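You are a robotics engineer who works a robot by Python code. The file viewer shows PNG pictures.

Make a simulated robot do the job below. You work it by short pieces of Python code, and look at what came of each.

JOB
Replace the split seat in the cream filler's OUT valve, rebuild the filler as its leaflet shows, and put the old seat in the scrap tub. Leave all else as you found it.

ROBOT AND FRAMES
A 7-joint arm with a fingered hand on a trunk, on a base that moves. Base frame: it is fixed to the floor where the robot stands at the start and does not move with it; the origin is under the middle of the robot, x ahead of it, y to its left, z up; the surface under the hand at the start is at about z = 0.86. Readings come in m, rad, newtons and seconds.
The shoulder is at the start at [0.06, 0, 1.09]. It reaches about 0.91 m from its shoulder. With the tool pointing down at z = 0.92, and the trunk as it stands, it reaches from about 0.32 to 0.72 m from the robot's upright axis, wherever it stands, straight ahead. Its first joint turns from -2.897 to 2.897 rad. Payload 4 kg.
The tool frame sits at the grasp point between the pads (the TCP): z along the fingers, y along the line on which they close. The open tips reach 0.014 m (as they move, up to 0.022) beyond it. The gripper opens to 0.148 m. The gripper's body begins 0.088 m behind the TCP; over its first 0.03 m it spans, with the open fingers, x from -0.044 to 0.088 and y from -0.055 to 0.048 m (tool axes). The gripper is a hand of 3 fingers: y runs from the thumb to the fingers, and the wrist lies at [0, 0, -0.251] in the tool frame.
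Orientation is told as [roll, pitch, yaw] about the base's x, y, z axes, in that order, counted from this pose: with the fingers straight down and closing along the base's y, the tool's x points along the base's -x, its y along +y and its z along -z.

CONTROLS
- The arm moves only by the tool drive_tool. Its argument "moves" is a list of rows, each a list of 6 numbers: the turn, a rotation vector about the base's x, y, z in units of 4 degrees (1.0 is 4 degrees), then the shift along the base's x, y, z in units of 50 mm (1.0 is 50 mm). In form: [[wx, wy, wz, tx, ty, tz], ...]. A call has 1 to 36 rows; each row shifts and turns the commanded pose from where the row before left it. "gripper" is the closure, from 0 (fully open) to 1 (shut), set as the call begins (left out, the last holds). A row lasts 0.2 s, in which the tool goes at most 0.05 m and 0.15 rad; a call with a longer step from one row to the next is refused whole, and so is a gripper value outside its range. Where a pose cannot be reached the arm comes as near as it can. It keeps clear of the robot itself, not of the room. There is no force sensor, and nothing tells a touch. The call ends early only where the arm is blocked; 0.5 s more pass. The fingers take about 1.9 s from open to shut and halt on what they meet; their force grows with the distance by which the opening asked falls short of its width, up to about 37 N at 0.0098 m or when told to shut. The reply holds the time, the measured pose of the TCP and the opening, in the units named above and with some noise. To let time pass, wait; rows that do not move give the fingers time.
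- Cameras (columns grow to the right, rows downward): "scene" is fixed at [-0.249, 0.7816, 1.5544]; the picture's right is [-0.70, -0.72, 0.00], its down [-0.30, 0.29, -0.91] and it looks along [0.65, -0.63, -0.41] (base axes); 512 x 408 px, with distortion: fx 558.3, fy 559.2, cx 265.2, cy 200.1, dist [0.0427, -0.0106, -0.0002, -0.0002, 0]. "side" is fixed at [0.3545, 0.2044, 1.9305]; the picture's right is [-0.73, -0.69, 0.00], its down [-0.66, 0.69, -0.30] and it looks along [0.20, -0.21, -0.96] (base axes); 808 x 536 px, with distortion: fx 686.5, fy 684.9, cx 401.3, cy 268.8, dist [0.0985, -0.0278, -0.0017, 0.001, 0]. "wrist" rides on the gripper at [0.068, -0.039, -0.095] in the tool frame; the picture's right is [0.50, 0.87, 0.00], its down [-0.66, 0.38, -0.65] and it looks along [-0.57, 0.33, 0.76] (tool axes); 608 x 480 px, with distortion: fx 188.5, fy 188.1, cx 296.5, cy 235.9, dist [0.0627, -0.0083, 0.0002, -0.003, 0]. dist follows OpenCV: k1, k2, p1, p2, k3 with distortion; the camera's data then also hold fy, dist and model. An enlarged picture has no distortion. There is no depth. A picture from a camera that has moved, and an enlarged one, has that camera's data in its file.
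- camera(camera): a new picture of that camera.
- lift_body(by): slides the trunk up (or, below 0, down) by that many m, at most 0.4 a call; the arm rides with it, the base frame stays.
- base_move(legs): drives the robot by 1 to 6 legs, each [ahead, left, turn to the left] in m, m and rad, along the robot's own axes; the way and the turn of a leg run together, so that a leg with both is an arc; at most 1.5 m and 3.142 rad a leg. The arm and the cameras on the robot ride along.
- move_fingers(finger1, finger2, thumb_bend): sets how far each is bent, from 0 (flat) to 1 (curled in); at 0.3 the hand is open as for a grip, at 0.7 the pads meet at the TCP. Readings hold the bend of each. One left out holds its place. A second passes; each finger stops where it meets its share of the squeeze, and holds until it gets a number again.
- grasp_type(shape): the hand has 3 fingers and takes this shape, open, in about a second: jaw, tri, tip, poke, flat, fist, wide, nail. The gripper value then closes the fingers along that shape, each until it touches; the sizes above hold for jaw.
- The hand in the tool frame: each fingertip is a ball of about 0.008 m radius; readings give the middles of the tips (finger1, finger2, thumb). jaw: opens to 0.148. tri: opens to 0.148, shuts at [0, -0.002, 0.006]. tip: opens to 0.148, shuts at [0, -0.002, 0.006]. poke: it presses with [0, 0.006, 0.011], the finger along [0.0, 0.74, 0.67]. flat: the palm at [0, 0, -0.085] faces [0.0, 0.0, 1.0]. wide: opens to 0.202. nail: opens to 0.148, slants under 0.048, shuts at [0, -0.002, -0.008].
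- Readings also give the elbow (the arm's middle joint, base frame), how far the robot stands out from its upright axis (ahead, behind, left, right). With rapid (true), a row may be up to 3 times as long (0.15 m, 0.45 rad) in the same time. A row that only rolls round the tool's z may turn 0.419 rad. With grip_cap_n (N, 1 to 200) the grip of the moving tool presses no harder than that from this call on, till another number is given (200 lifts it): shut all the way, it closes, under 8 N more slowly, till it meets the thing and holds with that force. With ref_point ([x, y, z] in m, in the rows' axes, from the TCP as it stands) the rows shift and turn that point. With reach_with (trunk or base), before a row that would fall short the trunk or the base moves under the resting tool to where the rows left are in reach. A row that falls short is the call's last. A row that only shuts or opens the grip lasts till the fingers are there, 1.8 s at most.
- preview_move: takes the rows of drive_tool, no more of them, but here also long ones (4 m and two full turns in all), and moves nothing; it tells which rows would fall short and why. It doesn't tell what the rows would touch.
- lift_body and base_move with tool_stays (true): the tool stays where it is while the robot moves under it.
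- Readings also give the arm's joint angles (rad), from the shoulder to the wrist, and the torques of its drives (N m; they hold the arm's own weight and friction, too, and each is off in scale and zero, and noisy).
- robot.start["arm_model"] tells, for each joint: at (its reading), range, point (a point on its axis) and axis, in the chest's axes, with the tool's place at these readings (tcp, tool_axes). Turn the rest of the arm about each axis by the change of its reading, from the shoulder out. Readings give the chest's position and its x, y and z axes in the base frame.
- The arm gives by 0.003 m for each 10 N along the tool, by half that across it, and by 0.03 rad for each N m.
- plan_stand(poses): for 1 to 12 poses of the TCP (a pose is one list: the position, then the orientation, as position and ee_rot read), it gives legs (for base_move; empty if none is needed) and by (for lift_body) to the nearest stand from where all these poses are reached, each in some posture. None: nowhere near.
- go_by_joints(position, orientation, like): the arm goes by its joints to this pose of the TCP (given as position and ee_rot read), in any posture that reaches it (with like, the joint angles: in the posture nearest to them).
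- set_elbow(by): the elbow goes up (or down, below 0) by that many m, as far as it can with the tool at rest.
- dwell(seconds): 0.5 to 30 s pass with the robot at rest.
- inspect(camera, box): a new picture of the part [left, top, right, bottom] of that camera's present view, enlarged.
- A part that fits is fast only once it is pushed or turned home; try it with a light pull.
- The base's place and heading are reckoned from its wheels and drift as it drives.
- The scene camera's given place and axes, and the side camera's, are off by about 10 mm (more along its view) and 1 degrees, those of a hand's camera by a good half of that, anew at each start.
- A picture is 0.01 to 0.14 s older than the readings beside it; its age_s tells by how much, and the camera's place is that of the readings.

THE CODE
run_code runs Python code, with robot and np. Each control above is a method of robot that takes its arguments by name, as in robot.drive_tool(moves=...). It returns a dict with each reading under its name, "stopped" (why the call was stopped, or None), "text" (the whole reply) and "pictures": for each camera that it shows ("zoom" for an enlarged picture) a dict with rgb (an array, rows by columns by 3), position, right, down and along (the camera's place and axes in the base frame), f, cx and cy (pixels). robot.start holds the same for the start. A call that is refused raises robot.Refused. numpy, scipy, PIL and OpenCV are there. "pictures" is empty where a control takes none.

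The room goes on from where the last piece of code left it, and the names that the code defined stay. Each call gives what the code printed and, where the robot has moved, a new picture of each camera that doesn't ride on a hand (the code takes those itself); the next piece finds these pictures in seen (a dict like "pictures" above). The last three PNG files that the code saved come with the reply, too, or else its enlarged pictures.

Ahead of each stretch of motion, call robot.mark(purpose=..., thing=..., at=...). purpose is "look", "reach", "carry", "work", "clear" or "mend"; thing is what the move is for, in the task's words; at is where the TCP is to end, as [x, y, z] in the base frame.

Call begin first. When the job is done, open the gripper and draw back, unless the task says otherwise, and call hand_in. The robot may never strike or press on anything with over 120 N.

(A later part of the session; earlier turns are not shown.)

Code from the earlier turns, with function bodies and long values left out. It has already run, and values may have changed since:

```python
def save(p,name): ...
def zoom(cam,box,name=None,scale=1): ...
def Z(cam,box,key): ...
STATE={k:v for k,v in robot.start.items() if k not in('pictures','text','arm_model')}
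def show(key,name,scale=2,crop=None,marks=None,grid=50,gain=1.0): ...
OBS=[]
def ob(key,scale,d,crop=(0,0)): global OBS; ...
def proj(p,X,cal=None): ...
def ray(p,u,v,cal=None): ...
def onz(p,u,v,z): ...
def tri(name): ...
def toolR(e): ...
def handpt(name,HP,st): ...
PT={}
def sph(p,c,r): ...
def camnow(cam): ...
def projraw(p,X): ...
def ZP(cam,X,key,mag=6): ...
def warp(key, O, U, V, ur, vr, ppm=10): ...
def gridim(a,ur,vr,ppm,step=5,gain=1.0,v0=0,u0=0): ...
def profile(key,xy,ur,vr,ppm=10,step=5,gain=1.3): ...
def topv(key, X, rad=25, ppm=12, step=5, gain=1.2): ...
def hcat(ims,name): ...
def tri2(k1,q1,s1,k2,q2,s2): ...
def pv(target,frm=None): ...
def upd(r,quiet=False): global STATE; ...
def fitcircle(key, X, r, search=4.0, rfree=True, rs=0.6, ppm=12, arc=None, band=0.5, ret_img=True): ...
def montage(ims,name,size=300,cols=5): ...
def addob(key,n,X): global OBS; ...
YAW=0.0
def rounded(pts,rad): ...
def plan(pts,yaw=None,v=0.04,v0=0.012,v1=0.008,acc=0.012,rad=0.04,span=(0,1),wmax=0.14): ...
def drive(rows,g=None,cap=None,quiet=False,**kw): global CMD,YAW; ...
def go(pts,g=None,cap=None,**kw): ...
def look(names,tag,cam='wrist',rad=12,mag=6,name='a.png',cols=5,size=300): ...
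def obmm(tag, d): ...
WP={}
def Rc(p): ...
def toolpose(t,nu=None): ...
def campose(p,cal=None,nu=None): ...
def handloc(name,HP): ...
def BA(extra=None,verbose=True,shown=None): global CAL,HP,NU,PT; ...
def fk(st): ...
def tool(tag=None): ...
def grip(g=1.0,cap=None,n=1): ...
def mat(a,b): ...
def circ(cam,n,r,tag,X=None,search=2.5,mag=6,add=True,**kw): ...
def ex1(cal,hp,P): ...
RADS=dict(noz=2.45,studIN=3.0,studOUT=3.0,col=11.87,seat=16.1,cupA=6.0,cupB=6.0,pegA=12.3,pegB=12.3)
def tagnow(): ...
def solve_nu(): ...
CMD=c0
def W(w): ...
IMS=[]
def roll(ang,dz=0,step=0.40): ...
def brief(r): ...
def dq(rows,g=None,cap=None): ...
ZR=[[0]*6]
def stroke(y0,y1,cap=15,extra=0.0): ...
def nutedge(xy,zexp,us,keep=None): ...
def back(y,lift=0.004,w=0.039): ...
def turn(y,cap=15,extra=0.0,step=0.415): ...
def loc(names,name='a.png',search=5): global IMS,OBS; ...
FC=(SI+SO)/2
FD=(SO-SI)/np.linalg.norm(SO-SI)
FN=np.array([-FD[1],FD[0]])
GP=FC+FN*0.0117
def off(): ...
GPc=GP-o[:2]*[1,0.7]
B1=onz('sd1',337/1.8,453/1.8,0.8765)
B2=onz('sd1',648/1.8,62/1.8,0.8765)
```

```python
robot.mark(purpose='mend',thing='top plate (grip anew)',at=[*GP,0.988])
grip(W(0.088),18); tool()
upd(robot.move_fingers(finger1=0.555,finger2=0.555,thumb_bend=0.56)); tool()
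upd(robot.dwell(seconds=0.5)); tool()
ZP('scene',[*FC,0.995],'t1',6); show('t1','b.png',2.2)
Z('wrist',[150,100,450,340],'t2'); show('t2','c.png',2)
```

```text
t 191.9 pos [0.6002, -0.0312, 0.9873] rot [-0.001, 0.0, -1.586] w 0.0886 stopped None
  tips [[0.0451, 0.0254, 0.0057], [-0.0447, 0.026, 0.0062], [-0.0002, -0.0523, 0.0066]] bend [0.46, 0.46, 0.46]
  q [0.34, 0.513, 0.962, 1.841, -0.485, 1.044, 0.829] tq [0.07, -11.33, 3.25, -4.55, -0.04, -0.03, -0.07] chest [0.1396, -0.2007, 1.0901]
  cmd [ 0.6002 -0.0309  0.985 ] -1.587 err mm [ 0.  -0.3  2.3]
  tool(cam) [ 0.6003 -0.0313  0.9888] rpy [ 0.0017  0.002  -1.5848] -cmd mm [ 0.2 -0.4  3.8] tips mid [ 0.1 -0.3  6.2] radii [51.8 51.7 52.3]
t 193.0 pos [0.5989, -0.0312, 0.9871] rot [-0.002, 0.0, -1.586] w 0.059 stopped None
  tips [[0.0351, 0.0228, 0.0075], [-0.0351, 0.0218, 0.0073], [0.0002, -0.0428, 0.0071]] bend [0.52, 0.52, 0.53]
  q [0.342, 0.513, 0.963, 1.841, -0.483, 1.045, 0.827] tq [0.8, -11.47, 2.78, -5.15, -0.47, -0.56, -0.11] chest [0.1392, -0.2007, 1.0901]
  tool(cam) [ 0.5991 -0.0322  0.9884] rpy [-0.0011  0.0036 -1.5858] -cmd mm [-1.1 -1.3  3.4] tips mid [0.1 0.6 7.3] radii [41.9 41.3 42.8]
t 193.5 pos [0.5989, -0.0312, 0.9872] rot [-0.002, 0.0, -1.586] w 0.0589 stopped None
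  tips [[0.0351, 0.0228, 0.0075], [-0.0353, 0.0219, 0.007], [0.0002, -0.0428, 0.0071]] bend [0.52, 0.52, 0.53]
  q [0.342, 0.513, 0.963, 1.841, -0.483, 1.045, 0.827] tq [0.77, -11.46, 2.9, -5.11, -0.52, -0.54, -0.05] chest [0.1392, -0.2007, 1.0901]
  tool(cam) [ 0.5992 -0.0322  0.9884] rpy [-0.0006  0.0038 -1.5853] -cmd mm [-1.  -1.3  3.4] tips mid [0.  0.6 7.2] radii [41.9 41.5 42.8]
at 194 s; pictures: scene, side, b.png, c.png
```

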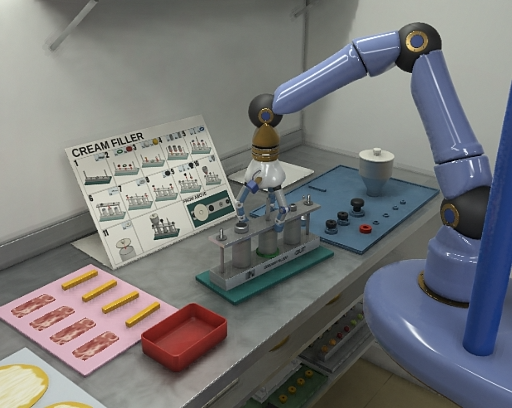

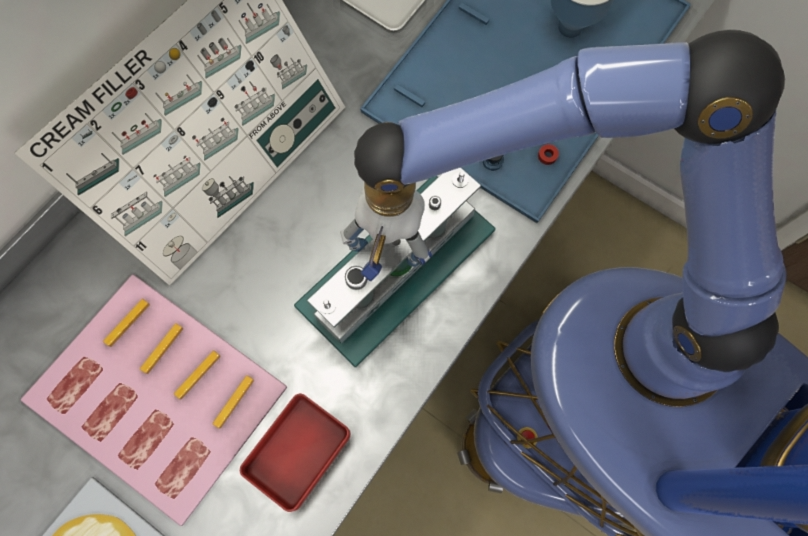

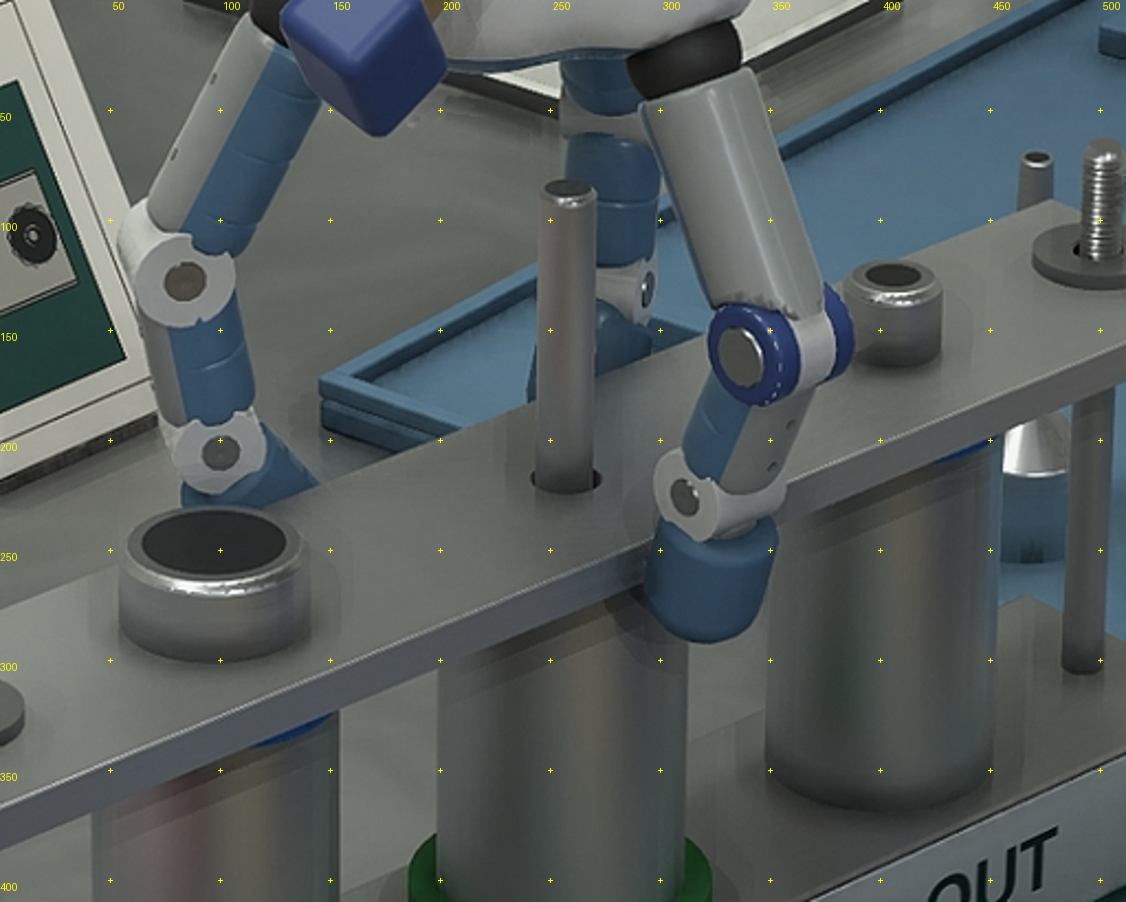

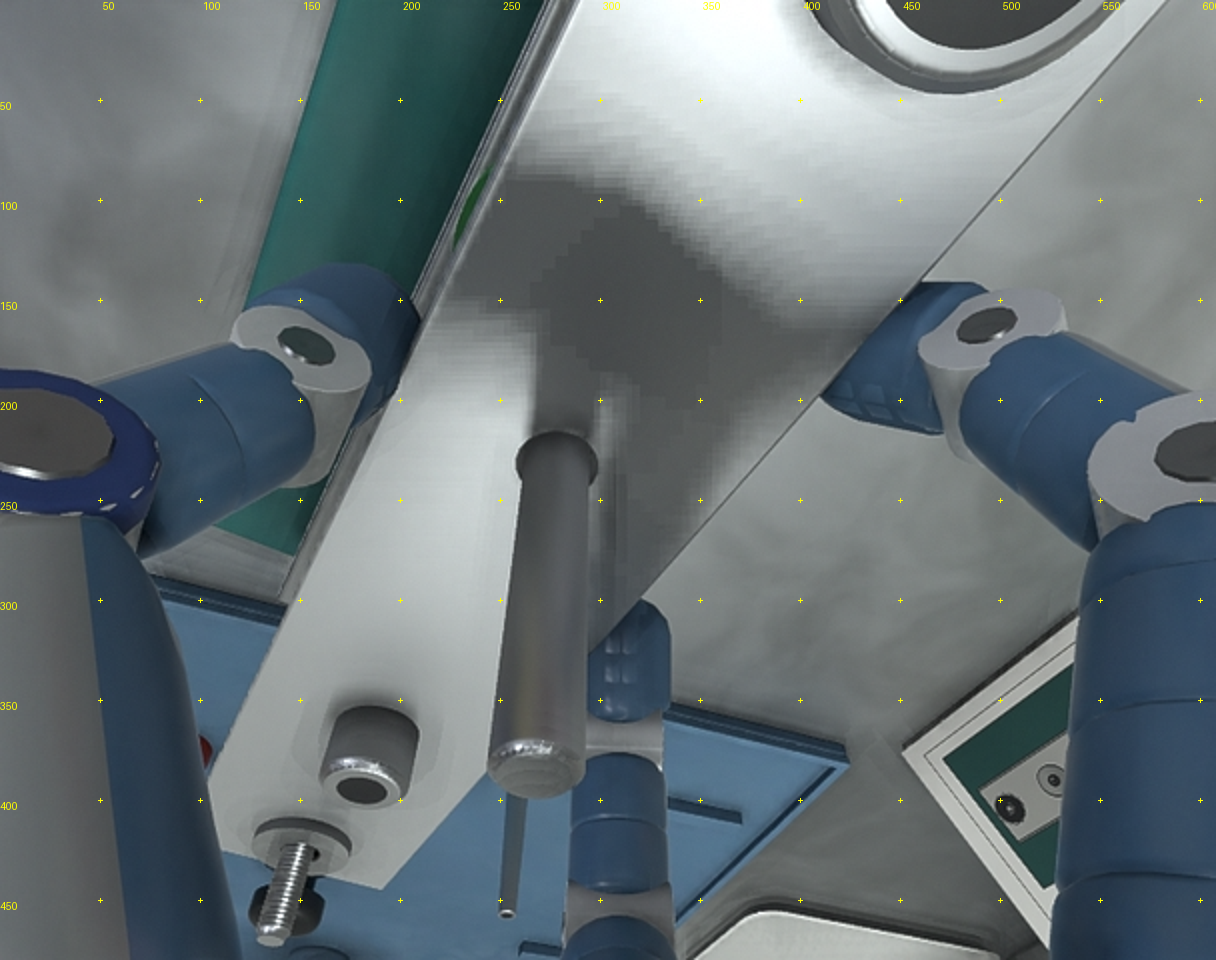

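```python
def loc(names,name='a.png',search=5):
    global IMS,OBS
    IMS=[]; tg=tagnow(); p=camnow('wrist'); p['state']=dict(STATE); WP[STATE['time_s']]=p
    for n in names:
        r=RADS[n]; X=PT[n]; k=tg+n
        dist=np.linalg.norm(X-p['position']); mag=float(np.clip(0.33*480/(2*(r+5)/1000/dist*188)/1.0,2,6))
        ZP('wrist',X,k,mag); C,R,inl,im=fitcircle(k,X,r,search=search,rs=0.3,ppm=20 if r<5 else 12)
        print('  ',n,'d mm',np.round((C-X)[:2]*1000,2),'r',round(R,2),'inl',round(inl,2)); IMS.append((k,im))
        if inl>0.55: addob(k,n,C)
    if name: montage(IMS,name,200,7)
    return solve_nu()
robot.mark(purpose='work',thing='top plate (lift off the studs)',at=[*GP,1.003])
go([[*GPc,1.0]],v=0.004,v0=0.002,v1=0.004,acc=0.001); tool()
ZP('scene',[*FC,0.99],'t1',4); show('t1','b.png',2.5)
```

```text
t 194.8 pos [0.5985, -0.0314, 1.0003] rot [-0.001, 0.0, -1.586] w 0.0562 stopped None
  tips [[0.034, 0.0225, 0.0067], [-0.035, 0.0211, 0.0069], [-0.0004, -0.0407, 0.0073]] bend [0.52, 0.52, 0.54]
  q [0.351, 0.492, 0.976, 1.824, -0.463, 1.072, 0.81] tq [0.55, -12.78, 3.49, -6.9, -0.6, -0.41, -0.04] chest [0.1395, -0.2005, 1.0901]
  cmd [ 0.6002 -0.0309  1.    ] -1.587 err mm [-1.7 -0.5  0.3]
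  tool(cam) [ 0.6013 -0.032   1.0018] rpy [ 0.0018  0.002  -1.5822] -cmd mm [ 1.1 -1.   1.8] tips mid [-0.5  1.   7. ] radii [40.8 40.9 40.7]
at 195 s; pictures: scene, side, b.png
```

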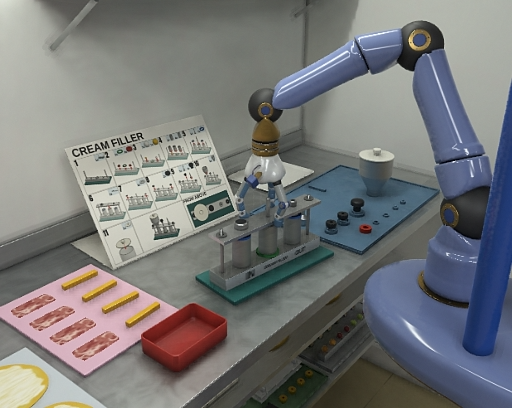

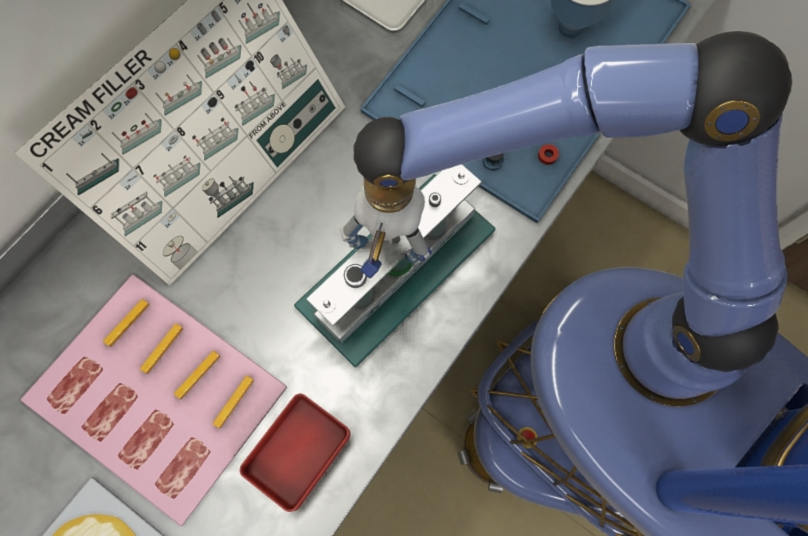

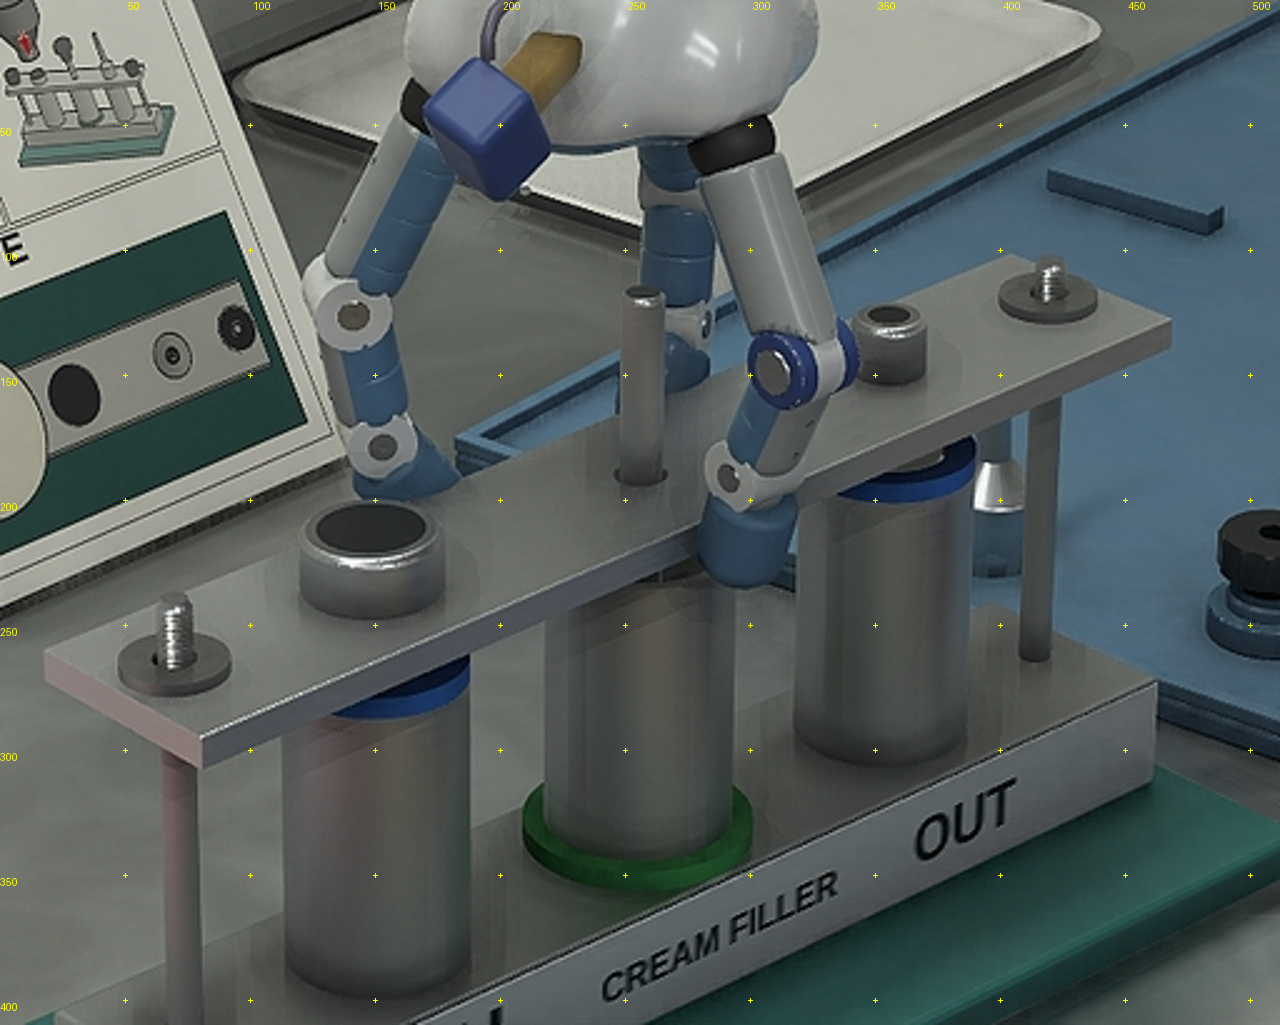

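```python
def platepose(tag,guess,cams=('side','scene')):
    # top circles of collar and spigot, triangulated
    out={}
    for n,r in(('col',11.87),('spig',4.95)):
        X=np.array(guess[n],float); rs=[]
        for cam in cams:
            k=tag+cam+n; ZP(cam,X,k,6 if cam!='wrist' else 3); C,R,inl,im=fitcircle(k,X,r,search=9,rs=0.15); IMS.append((k+' %.2f'%inl,im))
            if inl>0.5: rs.append(ray(k,*proj(k,C)))
        if len(rs)>1:
            A=sum(np.eye(3)-np.outer(d,d) for t,d in rs); b=sum((np.eye(3)-np.outer(d,d))@t for t,d in rs); out[n]=np.linalg.solve(A,b)
            print('  ',n,out[n],'vs home mm',np.round((out[n]-PT[n])*1000,1),'miss',round(1000*np.linalg.norm(np.cross(out[n]-rs[0][0],rs[0][1])),2))
    return out
IMS=[]; pp=platepose('p1',{'col':PT['col']+[0,0,0.008],'spig':PT['spig']+[0,0,0.011]})
GPc=GPc+np.array([-0.001,0])
go([[*GPc,1.002],[*GPc,1.016]],v=0.004,v0=0.002,v1=0.004,acc=0.001,rad=0.001); tool()
pp=platepose('p2',{'col':PT['col']+[0,0,0.024],'spig':PT['spig']+[0,0,0.027]})
montage(IMS,'a.png',180,8)
ZP('scene',[*FC,1.0],'t1',4); show('t1','b.png',2.5)
```

```text
col [0.5916 0.0492 1.0117] vs home mm [ 1.  -0.3  8.1] miss 0.04
   spig [ 0.5891 -0.1108  1.0151] vs home mm [ 1.  -0.2 11.4] miss 0.04
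t 196.2 pos [0.5988, -0.0311, 1.019] rot [0.001, 0.0, -1.586] w 0.0562 stopped None
  tips [[0.034, 0.0225, 0.0067], [-0.0352, 0.0223, 0.0071], [-0.0004, -0.0407, 0.0073]] bend [0.52, 0.52, 0.54]
  q [0.365, 0.463, 0.991, 1.798, -0.431, 1.114, 0.787] tq [-0.22, -11.53, 3.4, -5.98, -0.17, -0.1, -0.04] chest [0.1396, -0.2007, 1.0901]
  cmd [ 0.5992 -0.0309  1.016 ] -1.587 err mm [-0.4 -0.2  3. ]
  tool(cam) [ 0.5996 -0.031   1.0197] rpy [ 0.0014  0.002  -1.5852] -cmd mm [ 0.4 -0.1  3.7] tips mid [-0.5  1.4  7. ] radii [40.8 41.7 40.7]
   spig [ 0.5895 -0.1101  1.0343] vs home mm [ 1.4  0.5 30.7] miss 0.02
at 196 s; pictures: scene, side, a.png, b.png
```

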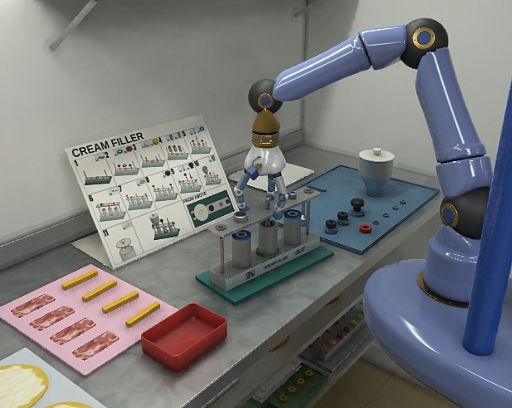

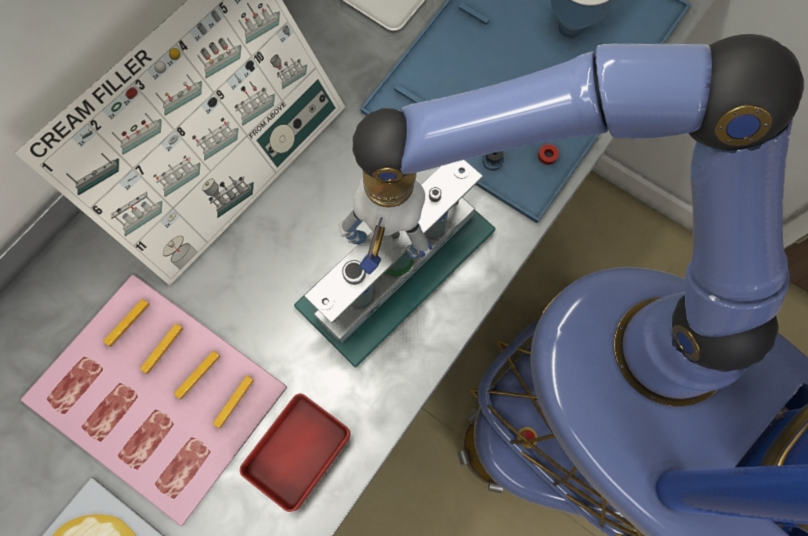

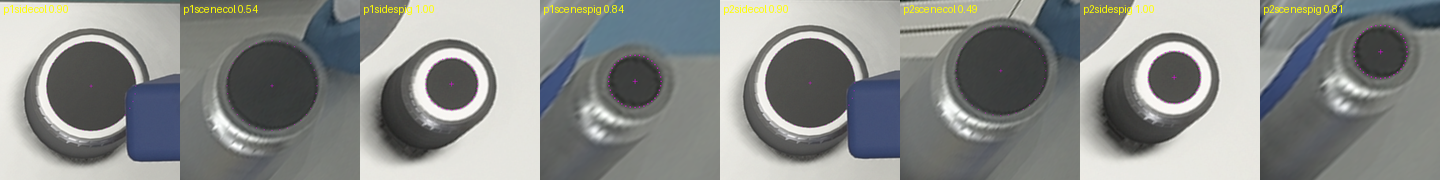

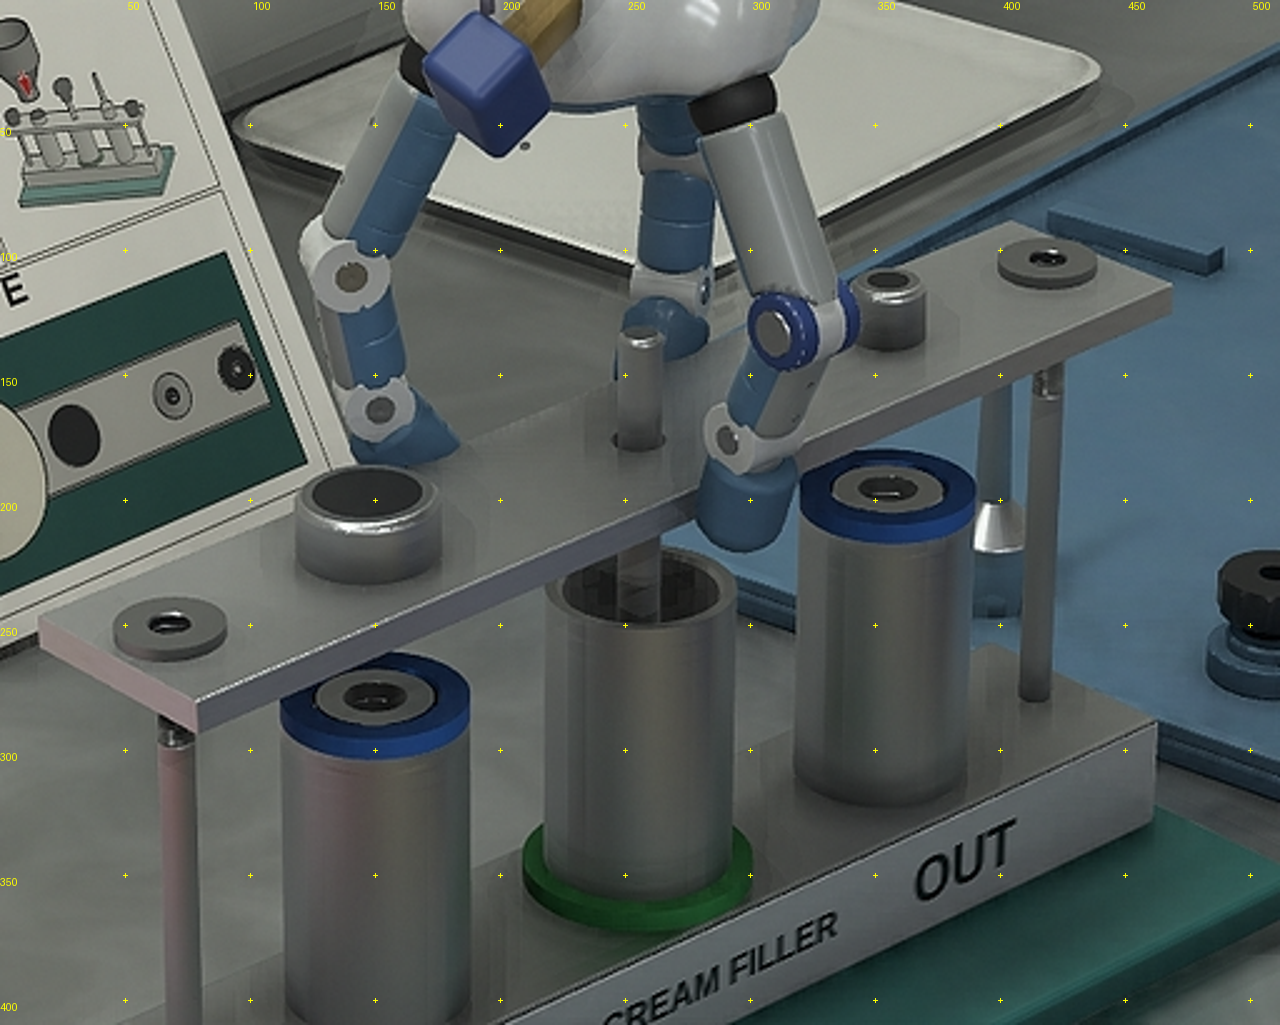

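```python
OUT=PT['spig'][:2].copy(); print(OUT, FC+FD*0.08)
ZP('scene',[*FC,0.96],'t1',6); ZP('scene',[*OUT,0.945],'t2',6)
hcat([profile('t1',FC,(-35,35),(890,1000),9),profile('t2',OUT,(-35,35),(890,1000),9)],'a.png')
```

```text
[ 0.5881 -0.1105] [ 0.588  -0.1103]
at 196 s; pictures: a.png
```

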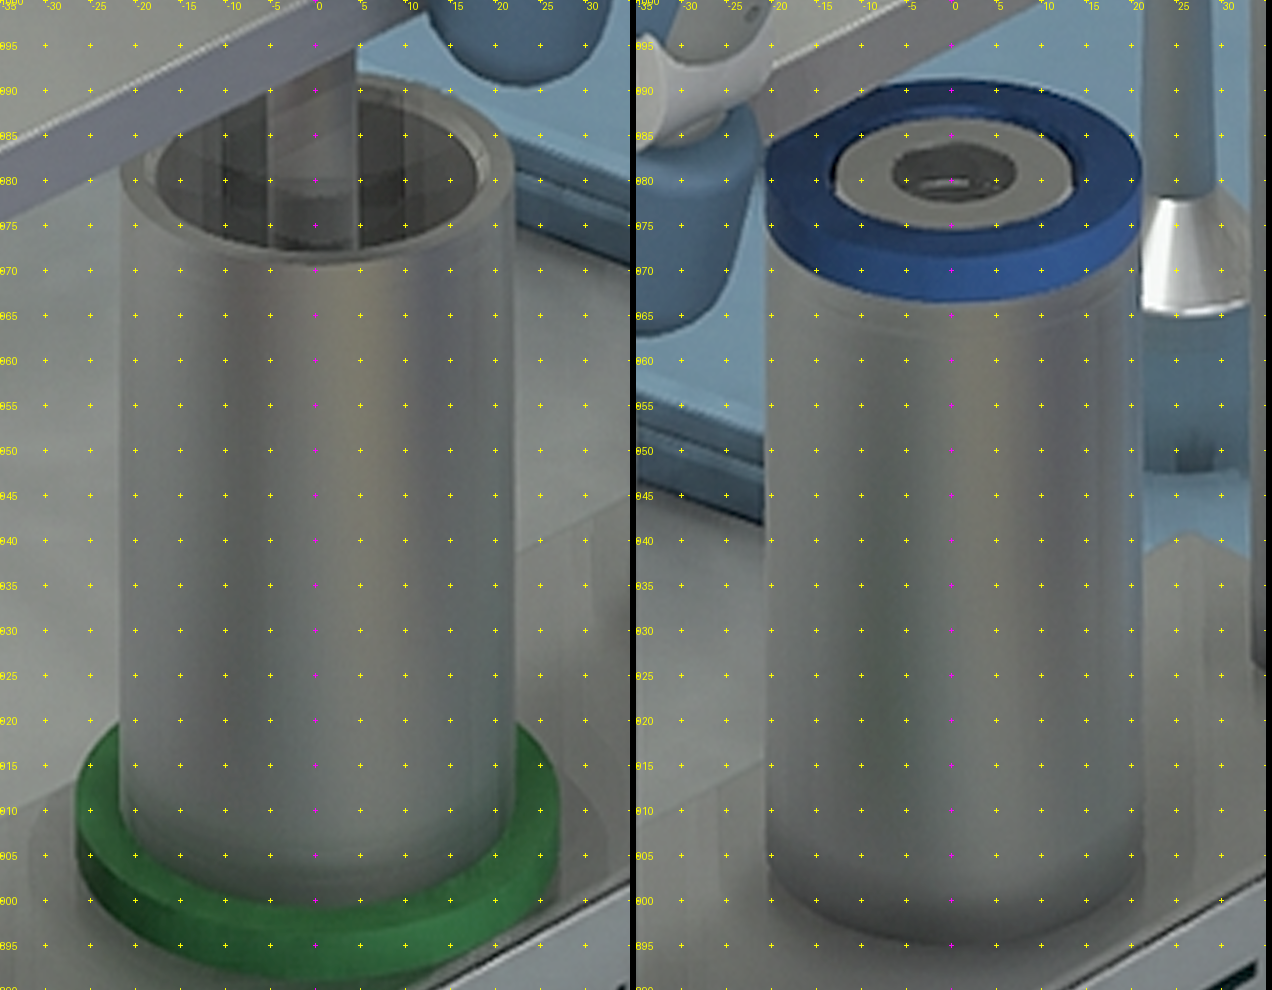

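```python
def swing(ang,piv,dz=0,step=0.1,shift=(0,0)):
    n=int(np.ceil(abs(ang)/step))+2; w=np.minimum(1,np.minimum(np.arange(n)+1,n-np.arange(n))/3.); w/=w.sum(); rows=[]
    p=CMD[:2]-piv; a=0; prev=p
    for k in w:
        a+=ang*k; q=np.array([[np.cos(a),-np.sin(a)],[np.sin(a),np.cos(a)]])@p; d=q-prev+np.array(shift)*k; prev=q
        rows.append([0,0,float(np.degrees(ang*k)/4),float(d[0]/0.05),float(d[1]/0.05),float(dz*k/0.05)])
    return rows
robot.mark(purpose='carry',thing='top plate (swing aside on the rod)',at=[0.593,-0.041,0.99])
go([[*GPc,1.025],[*(GPc+[-0.001,0]),1.029]],v=0.004,v0=0.003,v1=0.003,acc=0.001,rad=0.001); tool()
def platepose(tag,guess,cams=('side','scene')):
    out={}
    for n,r in(('col',11.87),('spig',4.95)):
        X=np.array(guess[n],float); rs=[]
        for cam in cams:
            k=tag+cam+n; ZP(cam,X,k,6 if cam!='wrist' else 3); C,R,inl,im=fitcircle(k,X,r,search=7,rs=0.15); IMS.append((k+' %.2f'%inl,im))
            if inl>0.4: rs.append(ray(k,*proj(k,C)))
        if len(rs)>1:
            A=sum(np.eye(3)-np.outer(d,d) for t,d in rs); b=sum((np.eye(3)-np.outer(d,d))@t for t,d in rs); out[n]=np.linalg.solve(A,b)
            print('  ',n,out[n],'vs home mm',np.round((out[n]-PT[n])*1000,1),'miss',round(1000*np.linalg.norm(np.cross(out[n]-rs[0][0],rs[0][1])),2))
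    if len(out)==2:
        d=out['spig']-out['col']; c=(out['spig']+out['col'])/2
        print('   centre-FC mm',np.round((c[:2]-FC)*1000,2),'lift',round((c[2]-1.00355)*1000,1),'yaw',round(np.arctan2(d[1],d[0])-np.arctan2(FD[1],FD[0]),4),'tilt',round(d[2]/0.16,4))
    return out
IMS=[]; pp=platepose('p3',{'col':PT['col']+[0,0,0.04],'spig':PT['spig']+[0,0,0.043]}); montage(IMS,'a.png',180,8)
ZP('scene',[*FC,1.0],'t1',4); show('t1','b.png',2)
```

```text
t 197.2 pos [0.5984, -0.0311, 1.0321] rot [0.001, 0.0, -1.586] w 0.0562 stopped None
  tips [[0.034, 0.0225, 0.0067], [-0.0352, 0.0223, 0.0071], [0.001, -0.0398, 0.0069]] bend [0.52, 0.52, 0.54]
  q [0.374, 0.443, 1.002, 1.778, -0.41, 1.145, 0.773] tq [0.2, -12.01, 3.36, -6.07, 0.04, -0.04, -0.07] chest [0.1397, -0.2006, 1.0901]
  cmd [ 0.5982 -0.0309  1.029 ] -1.587 err mm [ 0.2 -0.2  3.1]
  tool(cam) [ 0.5992 -0.031   1.0323] rpy [ 0.0016  0.0011 -1.5848] -cmd mm [ 1.  -0.1  3.3] tips mid [-0.1  1.7  6.9] radii [40.8 41.7 39.8]
   col [0.5922 0.0496 1.0412] vs home mm [ 1.5  0.1 37.7] miss 0.01
   spig [ 0.5896 -0.1103  1.046 ] vs home mm [ 1.6  0.2 42.4] miss 0.02
   centre-FC mm [ 1.57 -0.03] lift 40.1 yaw 0.0007 tilt 0.0301
at 197 s; pictures: scene, side, a.png, b.png
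```

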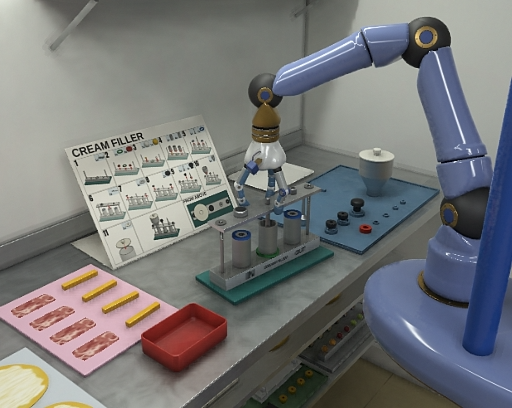

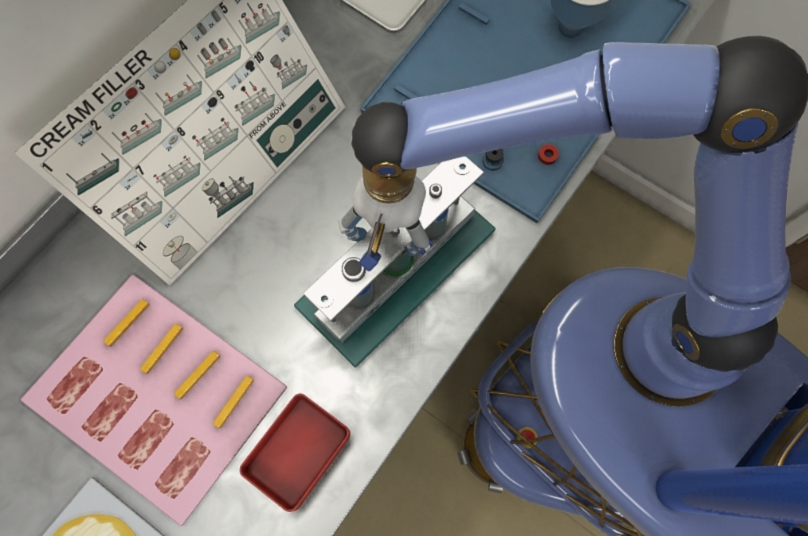

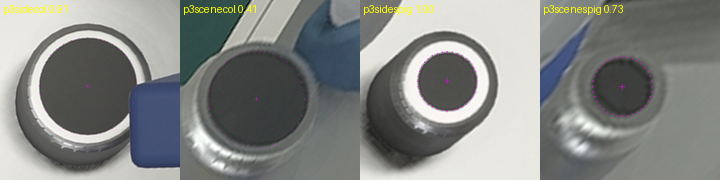

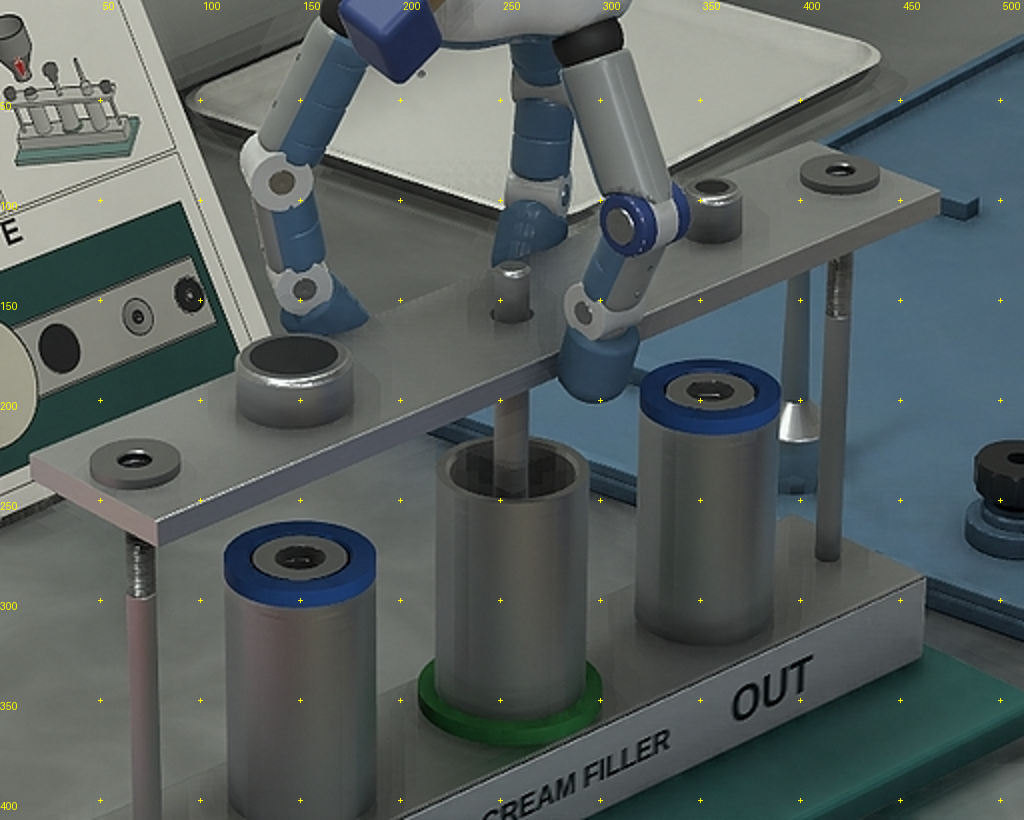

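```python
ANG=np.radians(-70)
rows=[[0,0,0,0,0,0.003/0.05]]+swing(ANG,FC+np.array([0.0003,0]),shift=(-0.0012,0),step=0.11)
rows+=[[0,0,0,0,0,-d/0.05] for d in (0.004,0.007,0.008,0.008,0.007,0.005,0.004,0.0025)]
drive(rows); tool()
Rs=np.array([[np.cos(ANG),-np.sin(ANG)],[np.sin(ANG),np.cos(ANG)]]); FD2=Rs@FD; FN2=Rs@FN
G2={'col':[*(FC-0.08*FD2),1.004],'spig':[*(FC+0.08*FD2),1.004]}
IMS=[]; pp=platepose('p4',G2); montage(IMS,'a.png',180,8)
ZP('scene',[*FC,0.98],'t1',3.5); show('t1','b.png',2)
```

```text
t 202.1 pos [0.59, -0.0386, 0.9896] rot [0.005, 0.003, -2.812] w 0.0562 stopped None
  tips [[0.0343, 0.0235, 0.0064], [-0.0352, 0.0223, 0.0071], [0.001, -0.0398, 0.0069]] bend [0.52, 0.52, 0.54]
  q [0.204, 0.393, 0.737, 1.883, -0.319, 0.983, 1.913] tq [-0.3, -10.93, 2.24, -4.36, 0.07, -0.1, -0.05] chest [0.1394, -0.2008, 1.0905]
  cmd [ 0.5908 -0.0385  0.9865] -2.809 err mm [-0.8 -0.1  3.1]
  tool(cam) [ 0.5911 -0.0383  0.9912] rpy [ 0.003   0.0044 -2.811 ] -cmd mm [0.3 0.2 4.7] tips mid [0.  2.  6.8] radii [41.6 41.7 39.8]
   col [ 0.6646 -0.0043  1.0032] vs home mm [ 74.  -53.8  -0.3] miss 0.07
   spig [ 0.513  -0.0556  1.0043] vs home mm [-75.1  54.9   0.7] miss 0.04
   centre-FC mm [-0.53  0.38] lift 0.2 yaw -1.2279 tilt 0.0068
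at 202 s; pictures: scene, side, a.png, b.png
```

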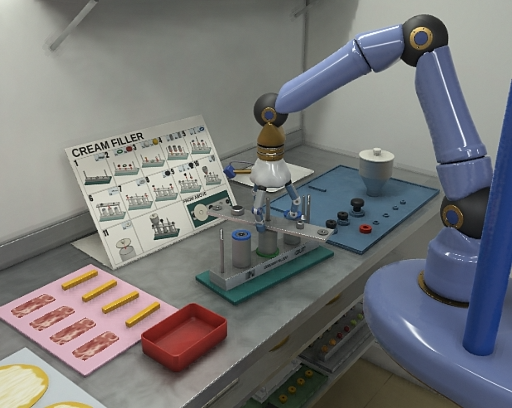

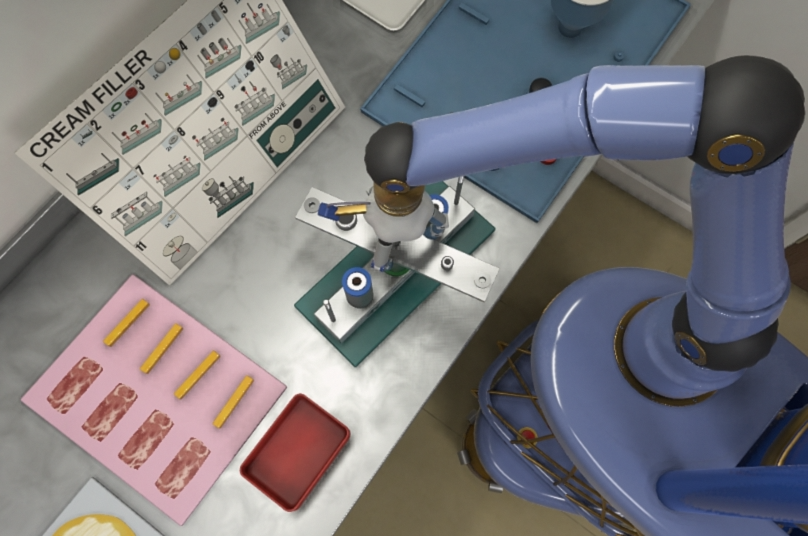

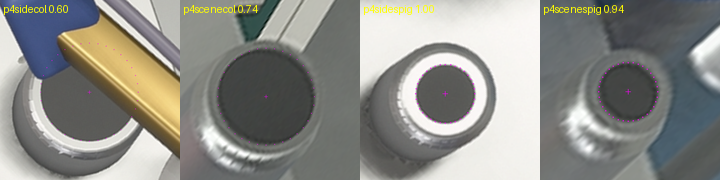

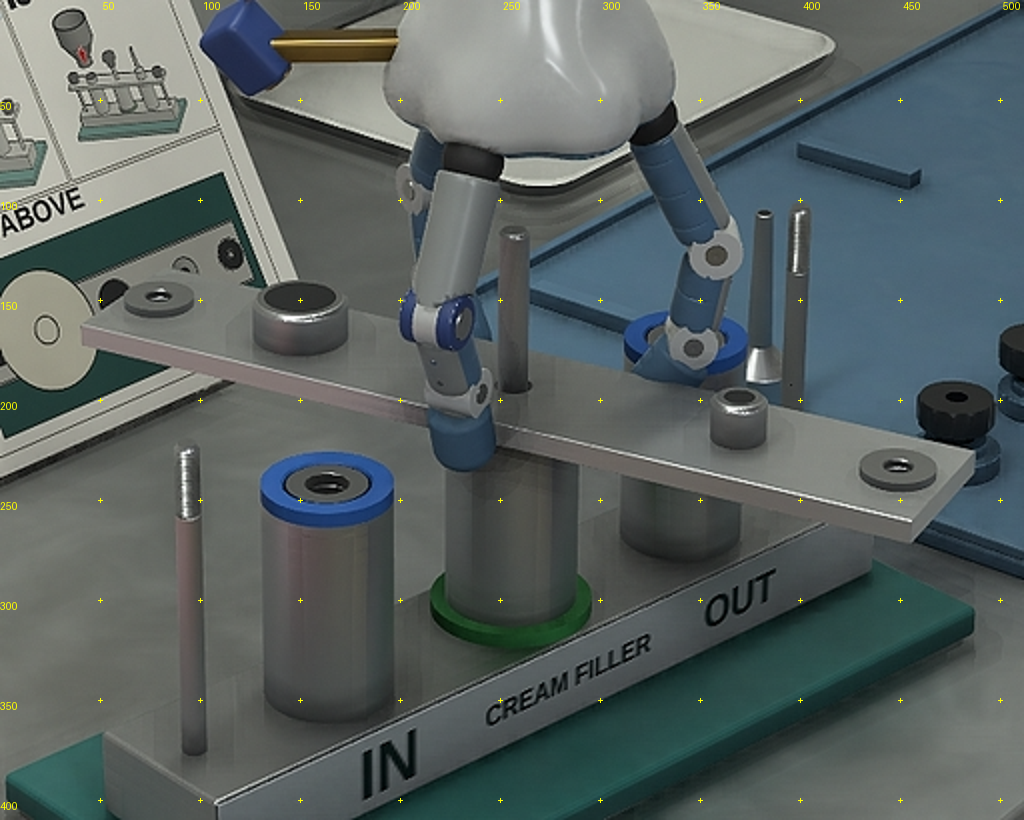

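```python
PLC=CMD.copy(); PLY=YAW
robot.mark(purpose='clear',thing='top plate',at=[*PLC[:2],1.06])
grip(W(0.088),25); tool()
go([[*PLC[:2],1.03]],v=0.02,v1=0.015)
IMS=[]; pp=platepose('p5',G2)
robot.mark(purpose='reach',thing='OUT valve body',at=[*OUT,0.966])
OUTc=OUT-np.array([0.0007,0.0003])
go([[*PLC[:2],1.07],[*OUTc,1.07],[*OUTc,1.025]],yaw=np.radians(-98),g=W(0.054),v=0.025,rad=[0.012,0.02],span=(0.12,0.8)); tool()
PT['bodyO']=np.array([*OUT,0.9813]); RADS['bodyO']=21.0
x=loc(['studOUT','seat','cupA'])
Z('wrist',[150,60,450,300],'t2'); show('t2','c.png',2,marks=[proj('t2',PT['bodyO'])])
```

```text
t 202.8 pos [0.5908, -0.0384, 0.9891] rot [0.004, 0.002, -2.812] w 0.064 stopped None
  tips [[0.0339, 0.0245, 0.0072], [-0.0362, 0.0238, 0.0069], [-0.0002, -0.043, 0.0064]] bend [0.52, 0.51, 0.53]
  q [0.202, 0.394, 0.737, 1.883, -0.319, 0.981, 1.913] tq [-0.32, -10.3, 2.23, -4.62, -0.03, -0.23, -0.08] chest [0.1396, -0.2008, 1.0903]
  cmd [ 0.5908 -0.0385  0.9865] -2.809 err mm [-0.   0.1  2.6]
  tool(cam) [ 0.5915 -0.0375  0.9888] rpy [ 0.0006  0.0029 -2.8084] -cmd mm [0.6 1.1 2.3] tips mid [-0.8  1.8  6.8] radii [41.8 43.3 43. ]
t 204.2 pos [0.5914, -0.0389, 1.033] rot [0.004, 0.003, -2.812] w 0.089 stopped None
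  tips [[0.0458, 0.0267, 0.0065], [-0.0454, 0.0254, 0.0062], [0.0002, -0.0518, 0.0058]] bend [0.46, 0.46, 0.46]
  q [0.227, 0.328, 0.754, 1.815, -0.253, 1.093, 1.857] tq [-0.38, -10.03, 1.74, -5.16, -0.11, 0.02, -0.02] chest [0.1395, -0.2008, 1.0903]
  cmd [ 0.5908 -0.0385  1.03  ] -2.809 err mm [ 0.6 -0.4  3. ]
   col [ 0.6643 -0.0042  1.0037] vs home mm [ 73.6 -53.7   0.1] miss 0.05
   spig [ 0.5127 -0.0555  1.0039] vs home mm [-75.4  55.    0.2] miss 0.04
   centre-FC mm [-0.87  0.5 ] lift 0.2 yaw -1.2276 tilt 0.0014
t 207.3 pos [0.5863, -0.1095, 1.0285] rot [0.002, 0.002, -1.714] w 0.0539 stopped None
  tips [[0.0298, 0.017, 0.0057], [-0.0297, 0.0179, 0.006], [-0.0001, -0.0349, 0.0059]] bend [0.56, 0.56, 0.56]
  q [0.559, 0.29, 0.922, 1.922, -0.264, 1.054, 0.614] tq [-0.24, -8.39, 2.04, -4.48, -0.12, -0.12, -0.05] chest [0.1396, -0.2007, 1.0905]
  cmd [ 0.5874 -0.1108  1.025 ] -1.71 err mm [-1.1  1.3  3.5]
  tool(cam) [ 0.5875 -0.1114  1.0282] rpy [ 0.0026  0.0055 -1.7115] -cmd mm [ 0.1 -0.6  3.2] tips mid [-0.   0.   5.9] radii [34.3 34.7 34.9]
   studOUT d mm [-0.89 -1.01] r 2.97 inl 1.0
   seat d mm [-0.73  0.22] r 15.85 inl 0.97
   cupA d mm [-0.66  0.78] r 5.87 inl 0.92
  TRUE [ 0.5883 -0.1104  1.0282] rpy [ 0.0025  0.0029 -1.7116] -cmd mm [0.98 0.42 3.22] nu [-2.5  0.4 -0.1  0.8  1.  -0. ] res [ 0.5 -0.6 -0.   0.3 -0.4  0.6]
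at 207 s; pictures: scene, side, a.png, c.png
```

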